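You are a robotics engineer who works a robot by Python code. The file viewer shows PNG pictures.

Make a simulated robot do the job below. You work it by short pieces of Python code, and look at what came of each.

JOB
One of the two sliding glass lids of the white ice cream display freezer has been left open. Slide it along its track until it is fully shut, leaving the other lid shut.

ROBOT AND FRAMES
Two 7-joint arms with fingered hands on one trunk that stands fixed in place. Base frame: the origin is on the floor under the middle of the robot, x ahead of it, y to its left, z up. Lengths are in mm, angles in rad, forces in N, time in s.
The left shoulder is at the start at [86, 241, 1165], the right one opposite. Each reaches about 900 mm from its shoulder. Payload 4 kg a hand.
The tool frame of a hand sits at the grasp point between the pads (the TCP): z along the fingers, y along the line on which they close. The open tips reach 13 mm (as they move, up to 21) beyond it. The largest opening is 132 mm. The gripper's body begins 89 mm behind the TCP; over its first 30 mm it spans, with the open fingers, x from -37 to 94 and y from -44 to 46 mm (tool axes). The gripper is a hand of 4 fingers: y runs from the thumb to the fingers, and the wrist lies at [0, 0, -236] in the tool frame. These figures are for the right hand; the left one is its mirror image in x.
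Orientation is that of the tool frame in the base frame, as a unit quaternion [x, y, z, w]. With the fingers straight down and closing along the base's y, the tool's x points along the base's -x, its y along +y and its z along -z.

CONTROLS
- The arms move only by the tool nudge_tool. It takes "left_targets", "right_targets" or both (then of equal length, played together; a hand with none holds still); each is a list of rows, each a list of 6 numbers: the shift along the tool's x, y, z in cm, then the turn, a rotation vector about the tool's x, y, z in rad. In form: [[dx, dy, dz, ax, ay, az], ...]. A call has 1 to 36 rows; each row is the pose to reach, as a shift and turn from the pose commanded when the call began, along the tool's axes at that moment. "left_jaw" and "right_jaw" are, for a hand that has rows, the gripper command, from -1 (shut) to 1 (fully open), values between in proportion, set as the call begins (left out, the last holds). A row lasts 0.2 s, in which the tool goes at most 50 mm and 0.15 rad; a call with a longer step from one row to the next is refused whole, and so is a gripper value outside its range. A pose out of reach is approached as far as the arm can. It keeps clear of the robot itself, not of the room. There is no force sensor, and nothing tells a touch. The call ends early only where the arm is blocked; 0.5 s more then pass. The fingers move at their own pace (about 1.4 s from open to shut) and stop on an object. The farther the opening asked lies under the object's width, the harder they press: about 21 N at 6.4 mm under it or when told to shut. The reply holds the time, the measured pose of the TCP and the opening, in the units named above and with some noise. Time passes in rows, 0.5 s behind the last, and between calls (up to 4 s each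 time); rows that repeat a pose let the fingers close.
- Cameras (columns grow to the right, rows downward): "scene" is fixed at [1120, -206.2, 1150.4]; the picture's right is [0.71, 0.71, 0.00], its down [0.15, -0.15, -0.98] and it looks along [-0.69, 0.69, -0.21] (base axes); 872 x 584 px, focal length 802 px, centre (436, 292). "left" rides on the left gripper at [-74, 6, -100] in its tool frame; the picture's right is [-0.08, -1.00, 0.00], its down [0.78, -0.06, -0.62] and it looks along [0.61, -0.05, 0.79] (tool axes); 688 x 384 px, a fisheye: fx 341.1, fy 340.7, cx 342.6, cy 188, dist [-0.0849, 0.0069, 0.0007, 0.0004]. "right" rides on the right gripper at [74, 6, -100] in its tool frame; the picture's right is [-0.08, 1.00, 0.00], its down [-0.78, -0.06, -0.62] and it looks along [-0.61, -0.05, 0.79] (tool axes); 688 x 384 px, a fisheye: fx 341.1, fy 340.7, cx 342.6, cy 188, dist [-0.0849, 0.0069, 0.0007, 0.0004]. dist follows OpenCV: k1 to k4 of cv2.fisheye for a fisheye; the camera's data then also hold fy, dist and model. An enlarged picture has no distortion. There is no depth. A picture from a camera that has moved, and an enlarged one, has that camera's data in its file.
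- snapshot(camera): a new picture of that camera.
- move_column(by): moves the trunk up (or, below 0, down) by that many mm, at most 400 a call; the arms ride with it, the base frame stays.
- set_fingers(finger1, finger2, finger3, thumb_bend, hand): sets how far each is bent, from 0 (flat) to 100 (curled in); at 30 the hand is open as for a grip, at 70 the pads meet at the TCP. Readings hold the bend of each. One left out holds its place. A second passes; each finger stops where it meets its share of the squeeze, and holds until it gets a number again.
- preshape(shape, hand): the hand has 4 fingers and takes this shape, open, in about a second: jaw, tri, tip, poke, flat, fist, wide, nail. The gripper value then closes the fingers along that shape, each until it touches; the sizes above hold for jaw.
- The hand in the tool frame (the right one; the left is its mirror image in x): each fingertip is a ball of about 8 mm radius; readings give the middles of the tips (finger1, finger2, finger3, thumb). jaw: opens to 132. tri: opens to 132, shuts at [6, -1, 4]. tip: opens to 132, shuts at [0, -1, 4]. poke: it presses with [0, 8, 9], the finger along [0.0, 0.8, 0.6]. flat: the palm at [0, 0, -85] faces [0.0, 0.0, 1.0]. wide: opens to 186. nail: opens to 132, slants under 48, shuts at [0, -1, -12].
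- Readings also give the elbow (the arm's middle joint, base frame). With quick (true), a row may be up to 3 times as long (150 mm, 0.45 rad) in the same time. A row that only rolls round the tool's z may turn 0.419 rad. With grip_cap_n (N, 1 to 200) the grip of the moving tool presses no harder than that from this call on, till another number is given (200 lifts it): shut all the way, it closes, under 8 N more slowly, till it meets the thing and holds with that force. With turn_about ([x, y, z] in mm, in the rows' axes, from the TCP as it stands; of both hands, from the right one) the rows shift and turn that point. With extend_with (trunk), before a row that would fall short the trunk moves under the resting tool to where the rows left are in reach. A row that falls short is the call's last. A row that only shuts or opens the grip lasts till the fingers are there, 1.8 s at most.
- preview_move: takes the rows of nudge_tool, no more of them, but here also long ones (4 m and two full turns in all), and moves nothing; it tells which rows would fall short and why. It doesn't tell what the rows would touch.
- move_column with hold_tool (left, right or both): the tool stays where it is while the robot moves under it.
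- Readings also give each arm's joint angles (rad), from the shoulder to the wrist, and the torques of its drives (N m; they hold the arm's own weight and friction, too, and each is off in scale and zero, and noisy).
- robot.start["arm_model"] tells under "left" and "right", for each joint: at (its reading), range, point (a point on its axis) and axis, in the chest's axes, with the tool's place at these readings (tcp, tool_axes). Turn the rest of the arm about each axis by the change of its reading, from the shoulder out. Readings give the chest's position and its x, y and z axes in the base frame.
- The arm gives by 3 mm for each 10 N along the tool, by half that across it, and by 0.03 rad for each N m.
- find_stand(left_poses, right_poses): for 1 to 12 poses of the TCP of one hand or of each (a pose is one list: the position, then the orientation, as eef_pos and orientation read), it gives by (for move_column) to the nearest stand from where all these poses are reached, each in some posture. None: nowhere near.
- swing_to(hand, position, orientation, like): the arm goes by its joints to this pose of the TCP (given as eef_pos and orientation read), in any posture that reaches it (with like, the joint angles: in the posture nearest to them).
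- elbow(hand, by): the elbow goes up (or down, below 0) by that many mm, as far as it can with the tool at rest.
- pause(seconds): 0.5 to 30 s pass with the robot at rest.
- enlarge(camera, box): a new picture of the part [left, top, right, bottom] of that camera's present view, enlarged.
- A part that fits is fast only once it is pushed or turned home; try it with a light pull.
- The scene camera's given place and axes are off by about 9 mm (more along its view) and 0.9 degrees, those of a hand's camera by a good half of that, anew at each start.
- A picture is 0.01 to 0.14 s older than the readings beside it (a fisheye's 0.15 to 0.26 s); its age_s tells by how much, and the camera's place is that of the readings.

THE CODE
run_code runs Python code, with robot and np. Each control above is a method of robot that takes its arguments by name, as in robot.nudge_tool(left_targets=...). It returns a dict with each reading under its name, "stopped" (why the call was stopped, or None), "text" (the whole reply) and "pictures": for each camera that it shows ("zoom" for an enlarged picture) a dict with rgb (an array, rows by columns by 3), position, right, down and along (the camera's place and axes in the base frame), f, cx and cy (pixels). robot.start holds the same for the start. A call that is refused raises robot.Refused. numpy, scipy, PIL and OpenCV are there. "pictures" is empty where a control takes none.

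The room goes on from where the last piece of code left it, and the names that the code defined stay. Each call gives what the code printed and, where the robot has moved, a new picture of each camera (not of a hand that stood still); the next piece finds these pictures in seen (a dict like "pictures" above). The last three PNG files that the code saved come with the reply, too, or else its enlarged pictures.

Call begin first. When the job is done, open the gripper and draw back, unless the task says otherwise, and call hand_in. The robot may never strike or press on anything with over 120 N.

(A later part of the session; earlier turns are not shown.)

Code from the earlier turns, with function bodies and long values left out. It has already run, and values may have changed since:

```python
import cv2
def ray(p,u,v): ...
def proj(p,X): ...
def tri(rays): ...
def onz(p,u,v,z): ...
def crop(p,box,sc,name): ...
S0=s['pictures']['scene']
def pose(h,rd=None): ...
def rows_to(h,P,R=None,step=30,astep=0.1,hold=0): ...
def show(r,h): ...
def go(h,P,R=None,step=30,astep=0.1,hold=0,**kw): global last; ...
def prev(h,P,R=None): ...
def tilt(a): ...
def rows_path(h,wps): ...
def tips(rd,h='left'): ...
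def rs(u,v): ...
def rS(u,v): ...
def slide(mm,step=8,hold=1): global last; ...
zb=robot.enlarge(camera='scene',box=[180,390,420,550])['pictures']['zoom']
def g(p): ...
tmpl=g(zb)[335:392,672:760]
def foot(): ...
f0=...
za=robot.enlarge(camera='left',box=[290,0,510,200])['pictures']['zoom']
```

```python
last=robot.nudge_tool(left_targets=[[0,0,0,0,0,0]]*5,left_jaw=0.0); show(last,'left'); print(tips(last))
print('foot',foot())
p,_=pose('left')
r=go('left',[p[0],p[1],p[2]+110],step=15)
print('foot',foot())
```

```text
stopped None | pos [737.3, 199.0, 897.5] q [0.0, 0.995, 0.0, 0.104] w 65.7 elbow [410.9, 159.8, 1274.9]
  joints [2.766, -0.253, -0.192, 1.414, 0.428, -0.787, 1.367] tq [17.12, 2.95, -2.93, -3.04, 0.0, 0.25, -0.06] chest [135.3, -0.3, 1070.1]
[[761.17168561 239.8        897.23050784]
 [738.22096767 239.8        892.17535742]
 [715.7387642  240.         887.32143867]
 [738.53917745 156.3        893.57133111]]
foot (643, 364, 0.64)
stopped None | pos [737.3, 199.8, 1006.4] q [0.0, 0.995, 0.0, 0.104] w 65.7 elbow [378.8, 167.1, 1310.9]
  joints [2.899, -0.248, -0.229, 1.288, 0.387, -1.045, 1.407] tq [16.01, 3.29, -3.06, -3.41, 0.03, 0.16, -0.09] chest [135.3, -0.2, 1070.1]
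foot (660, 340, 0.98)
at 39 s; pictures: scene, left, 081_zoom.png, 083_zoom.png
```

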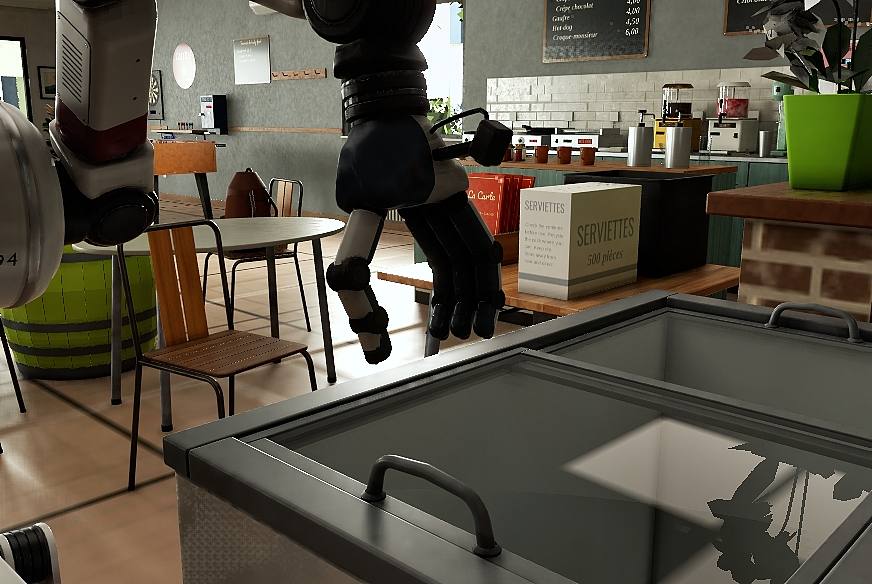

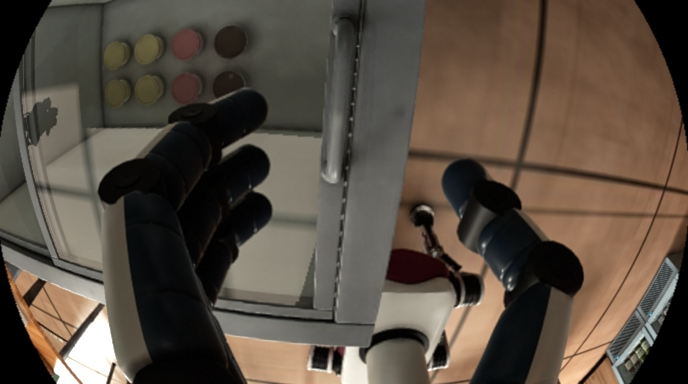

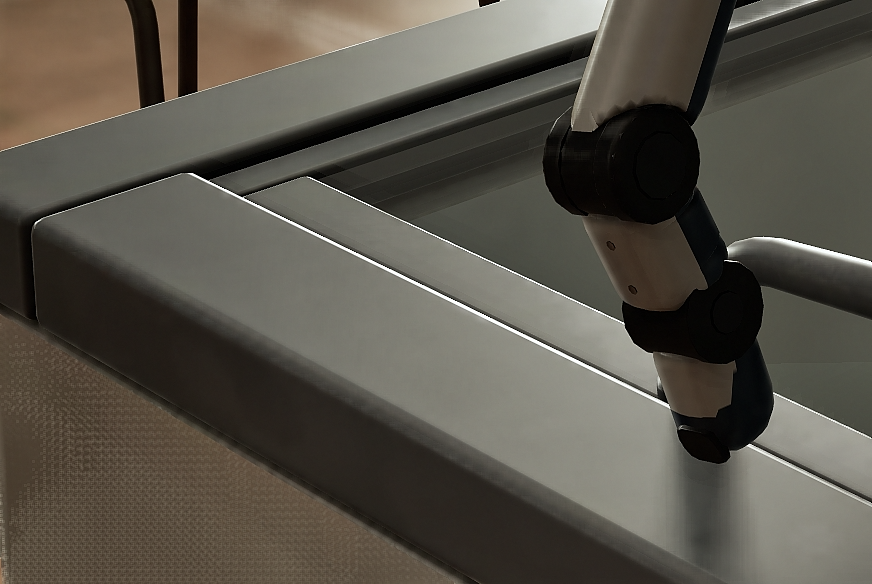

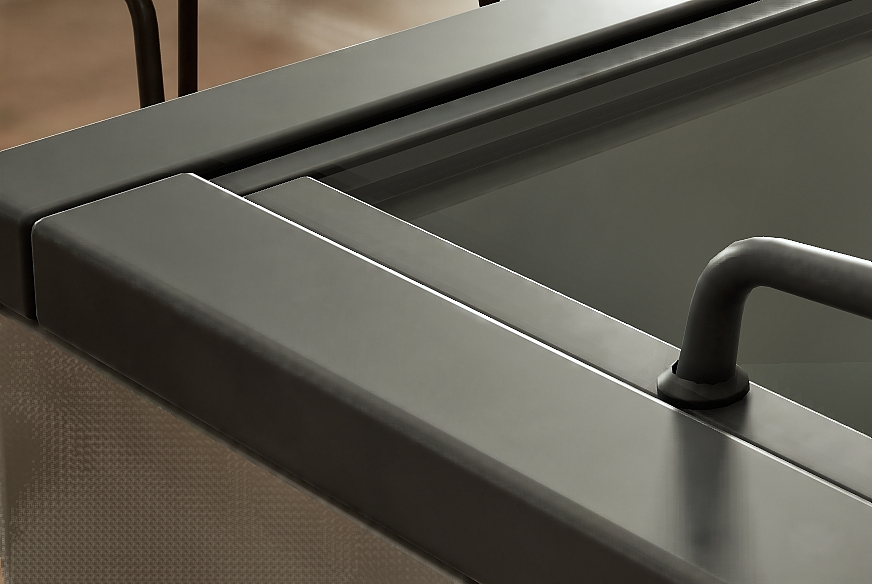

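```python
prev('left',[700,560,1070],tilt(40))
r=go('left',[700,560,1070],tilt(40),step=30,left_jaw=1.0)
L6=robot.snapshot(camera='left')['pictures']['left']
crop(L6,(0,0,688,384),2,'a.png')
Sn=robot.snapshot(camera='scene')['pictures']['scene']
t=g(S0)[298:345,760:868]
m=cv2.matchTemplate(g(Sn)[280:365,740:872],t,cv2.TM_CCOEFF_NORMED);_,mx,_,loc=cv2.minMaxLoc(m);print('far handle shift px',loc[0]-20,loc[1]-18,mx)
```

```text
every row is in reach
left fingertips at the last pose, as now bent (base frame): [[721.0, 600.0, 1081.0], [703.0, 600.0, 1066.0], [686.0, 600.0, 1051.0], [703.0, 516.0, 1067.0]]
stopped None | pos [703.6, 557.8, 1071.4] q [-0.001, 0.94, -0.001, 0.342] w 131.6 elbow [388.6, 288.8, 1307.1]
  joints [2.866, 0.063, -1.037, 1.414, 1.295, -1.072, 0.211] tq [13.58, -7.16, -4.0, -3.17, 0.81, 0.24, -0.05] chest [139.0, -0.0, 1066.1]
far handle shift px 0 0 0.9747568368911743
at 43 s; pictures: scene, left, a.png
```

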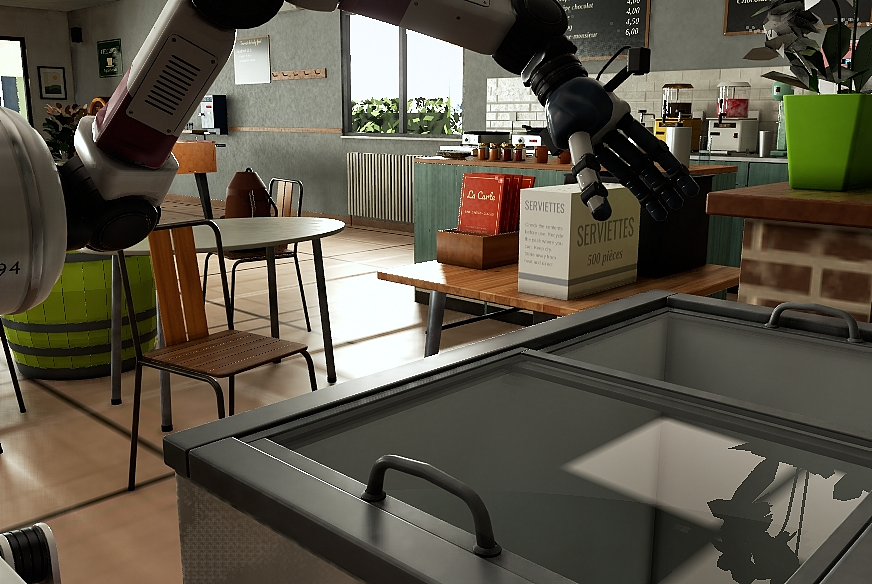

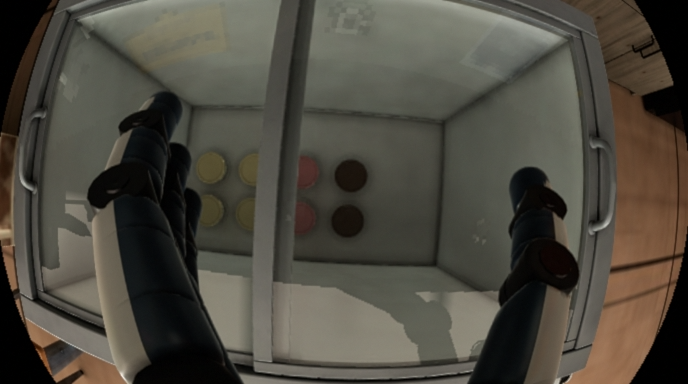

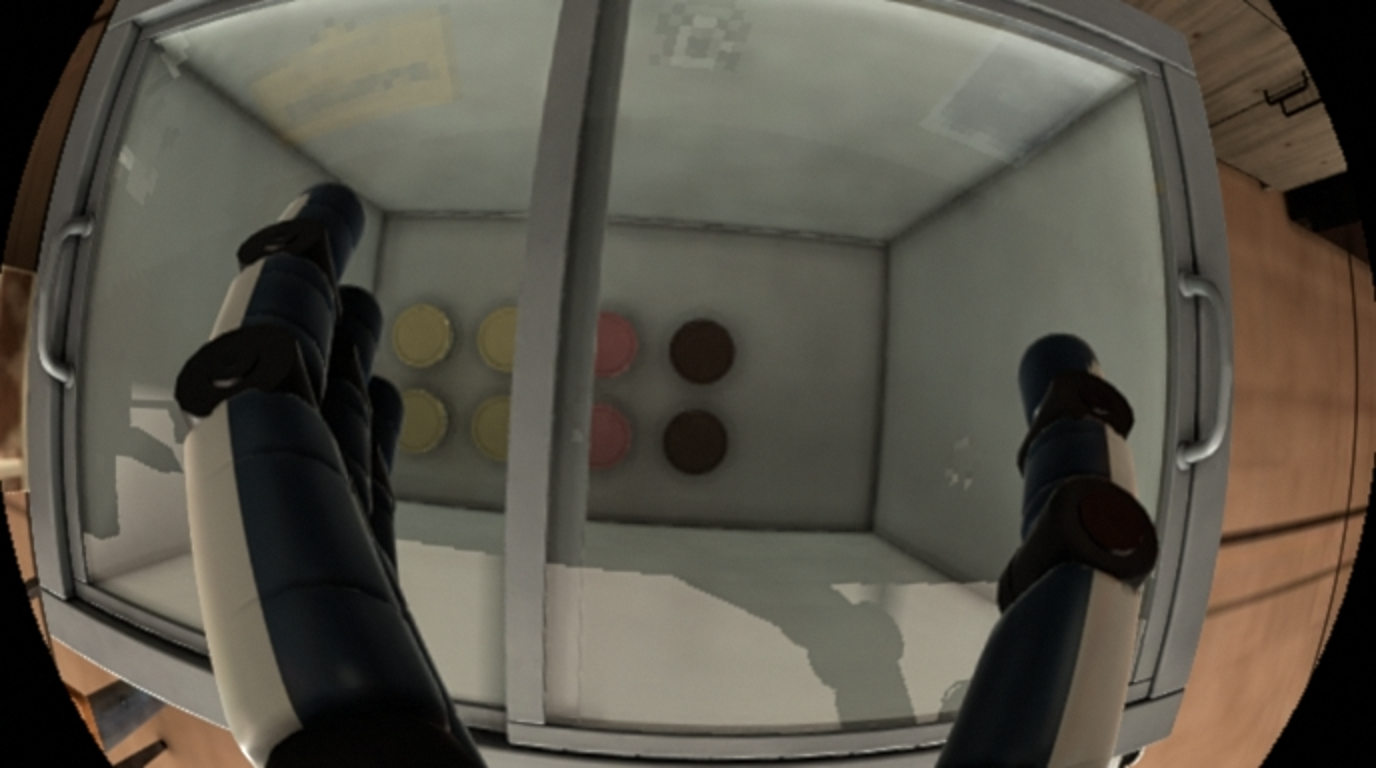

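```python
last=robot.move_column(by=100,hold_tool='both'); show(last,'left')
prev('left',[400,410,1070],tilt(10))
r=go('left',[400,410,1070],tilt(10),step=30)
robot.pause(seconds=2)
print('foot',foot())
```

```text
stopped None | pos [703.8, 557.6, 1067.9] q [-0.001, 0.94, -0.001, 0.342] w 131.6 elbow [365.9, 318.7, 1349.6]
  joints [2.356, 0.162, -0.859, 1.26, 1.382, -0.888, 0.197] tq [16.87, -7.57, -4.12, -2.95, 0.72, 0.08, -0.08] chest [66.6, 0.1, 1167.4]
every row is in reach
left fingertips at the last pose, as now bent (base frame): [[422.0, 485.0, 1072.0], [399.0, 485.0, 1068.0], [377.0, 485.0, 1064.0], [399.0, 336.0, 1069.0]]
stopped None | pos [399.2, 411.4, 1073.1] q [0.001, 0.996, -0.001, 0.088] w 131.6 elbow [235.5, 166.8, 1468.0]
  joints [2.875, -0.291, -0.871, 2.218, 0.822, -0.904, 0.267] tq [8.86, -1.3, -3.57, -2.56, 0.24, 0.13, -0.11] chest [65.8, -0.2, 1168.0]
foot (660, 340, 0.98)
at 51 s; pictures: scene, left, 094_zoom.png
```

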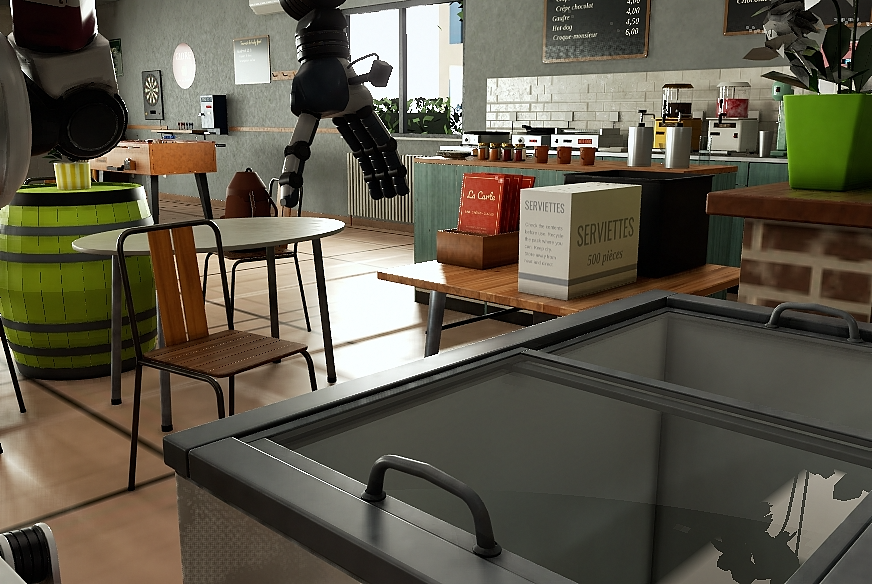

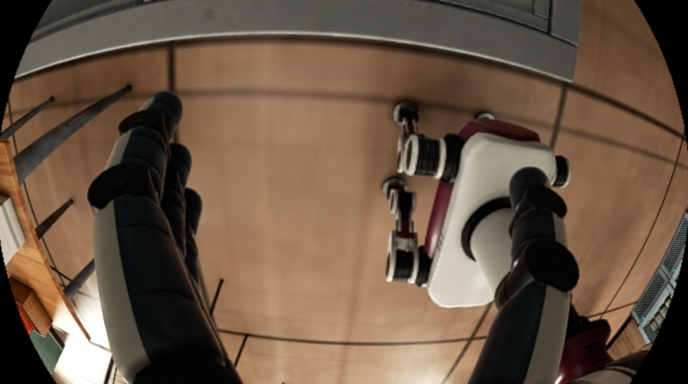

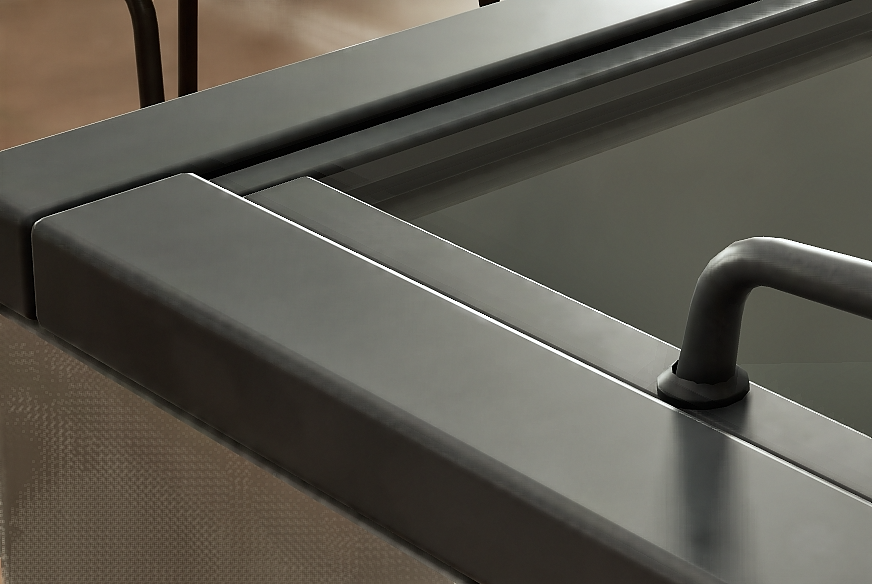

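Request:
hand_in()

```text
Handed in.
```

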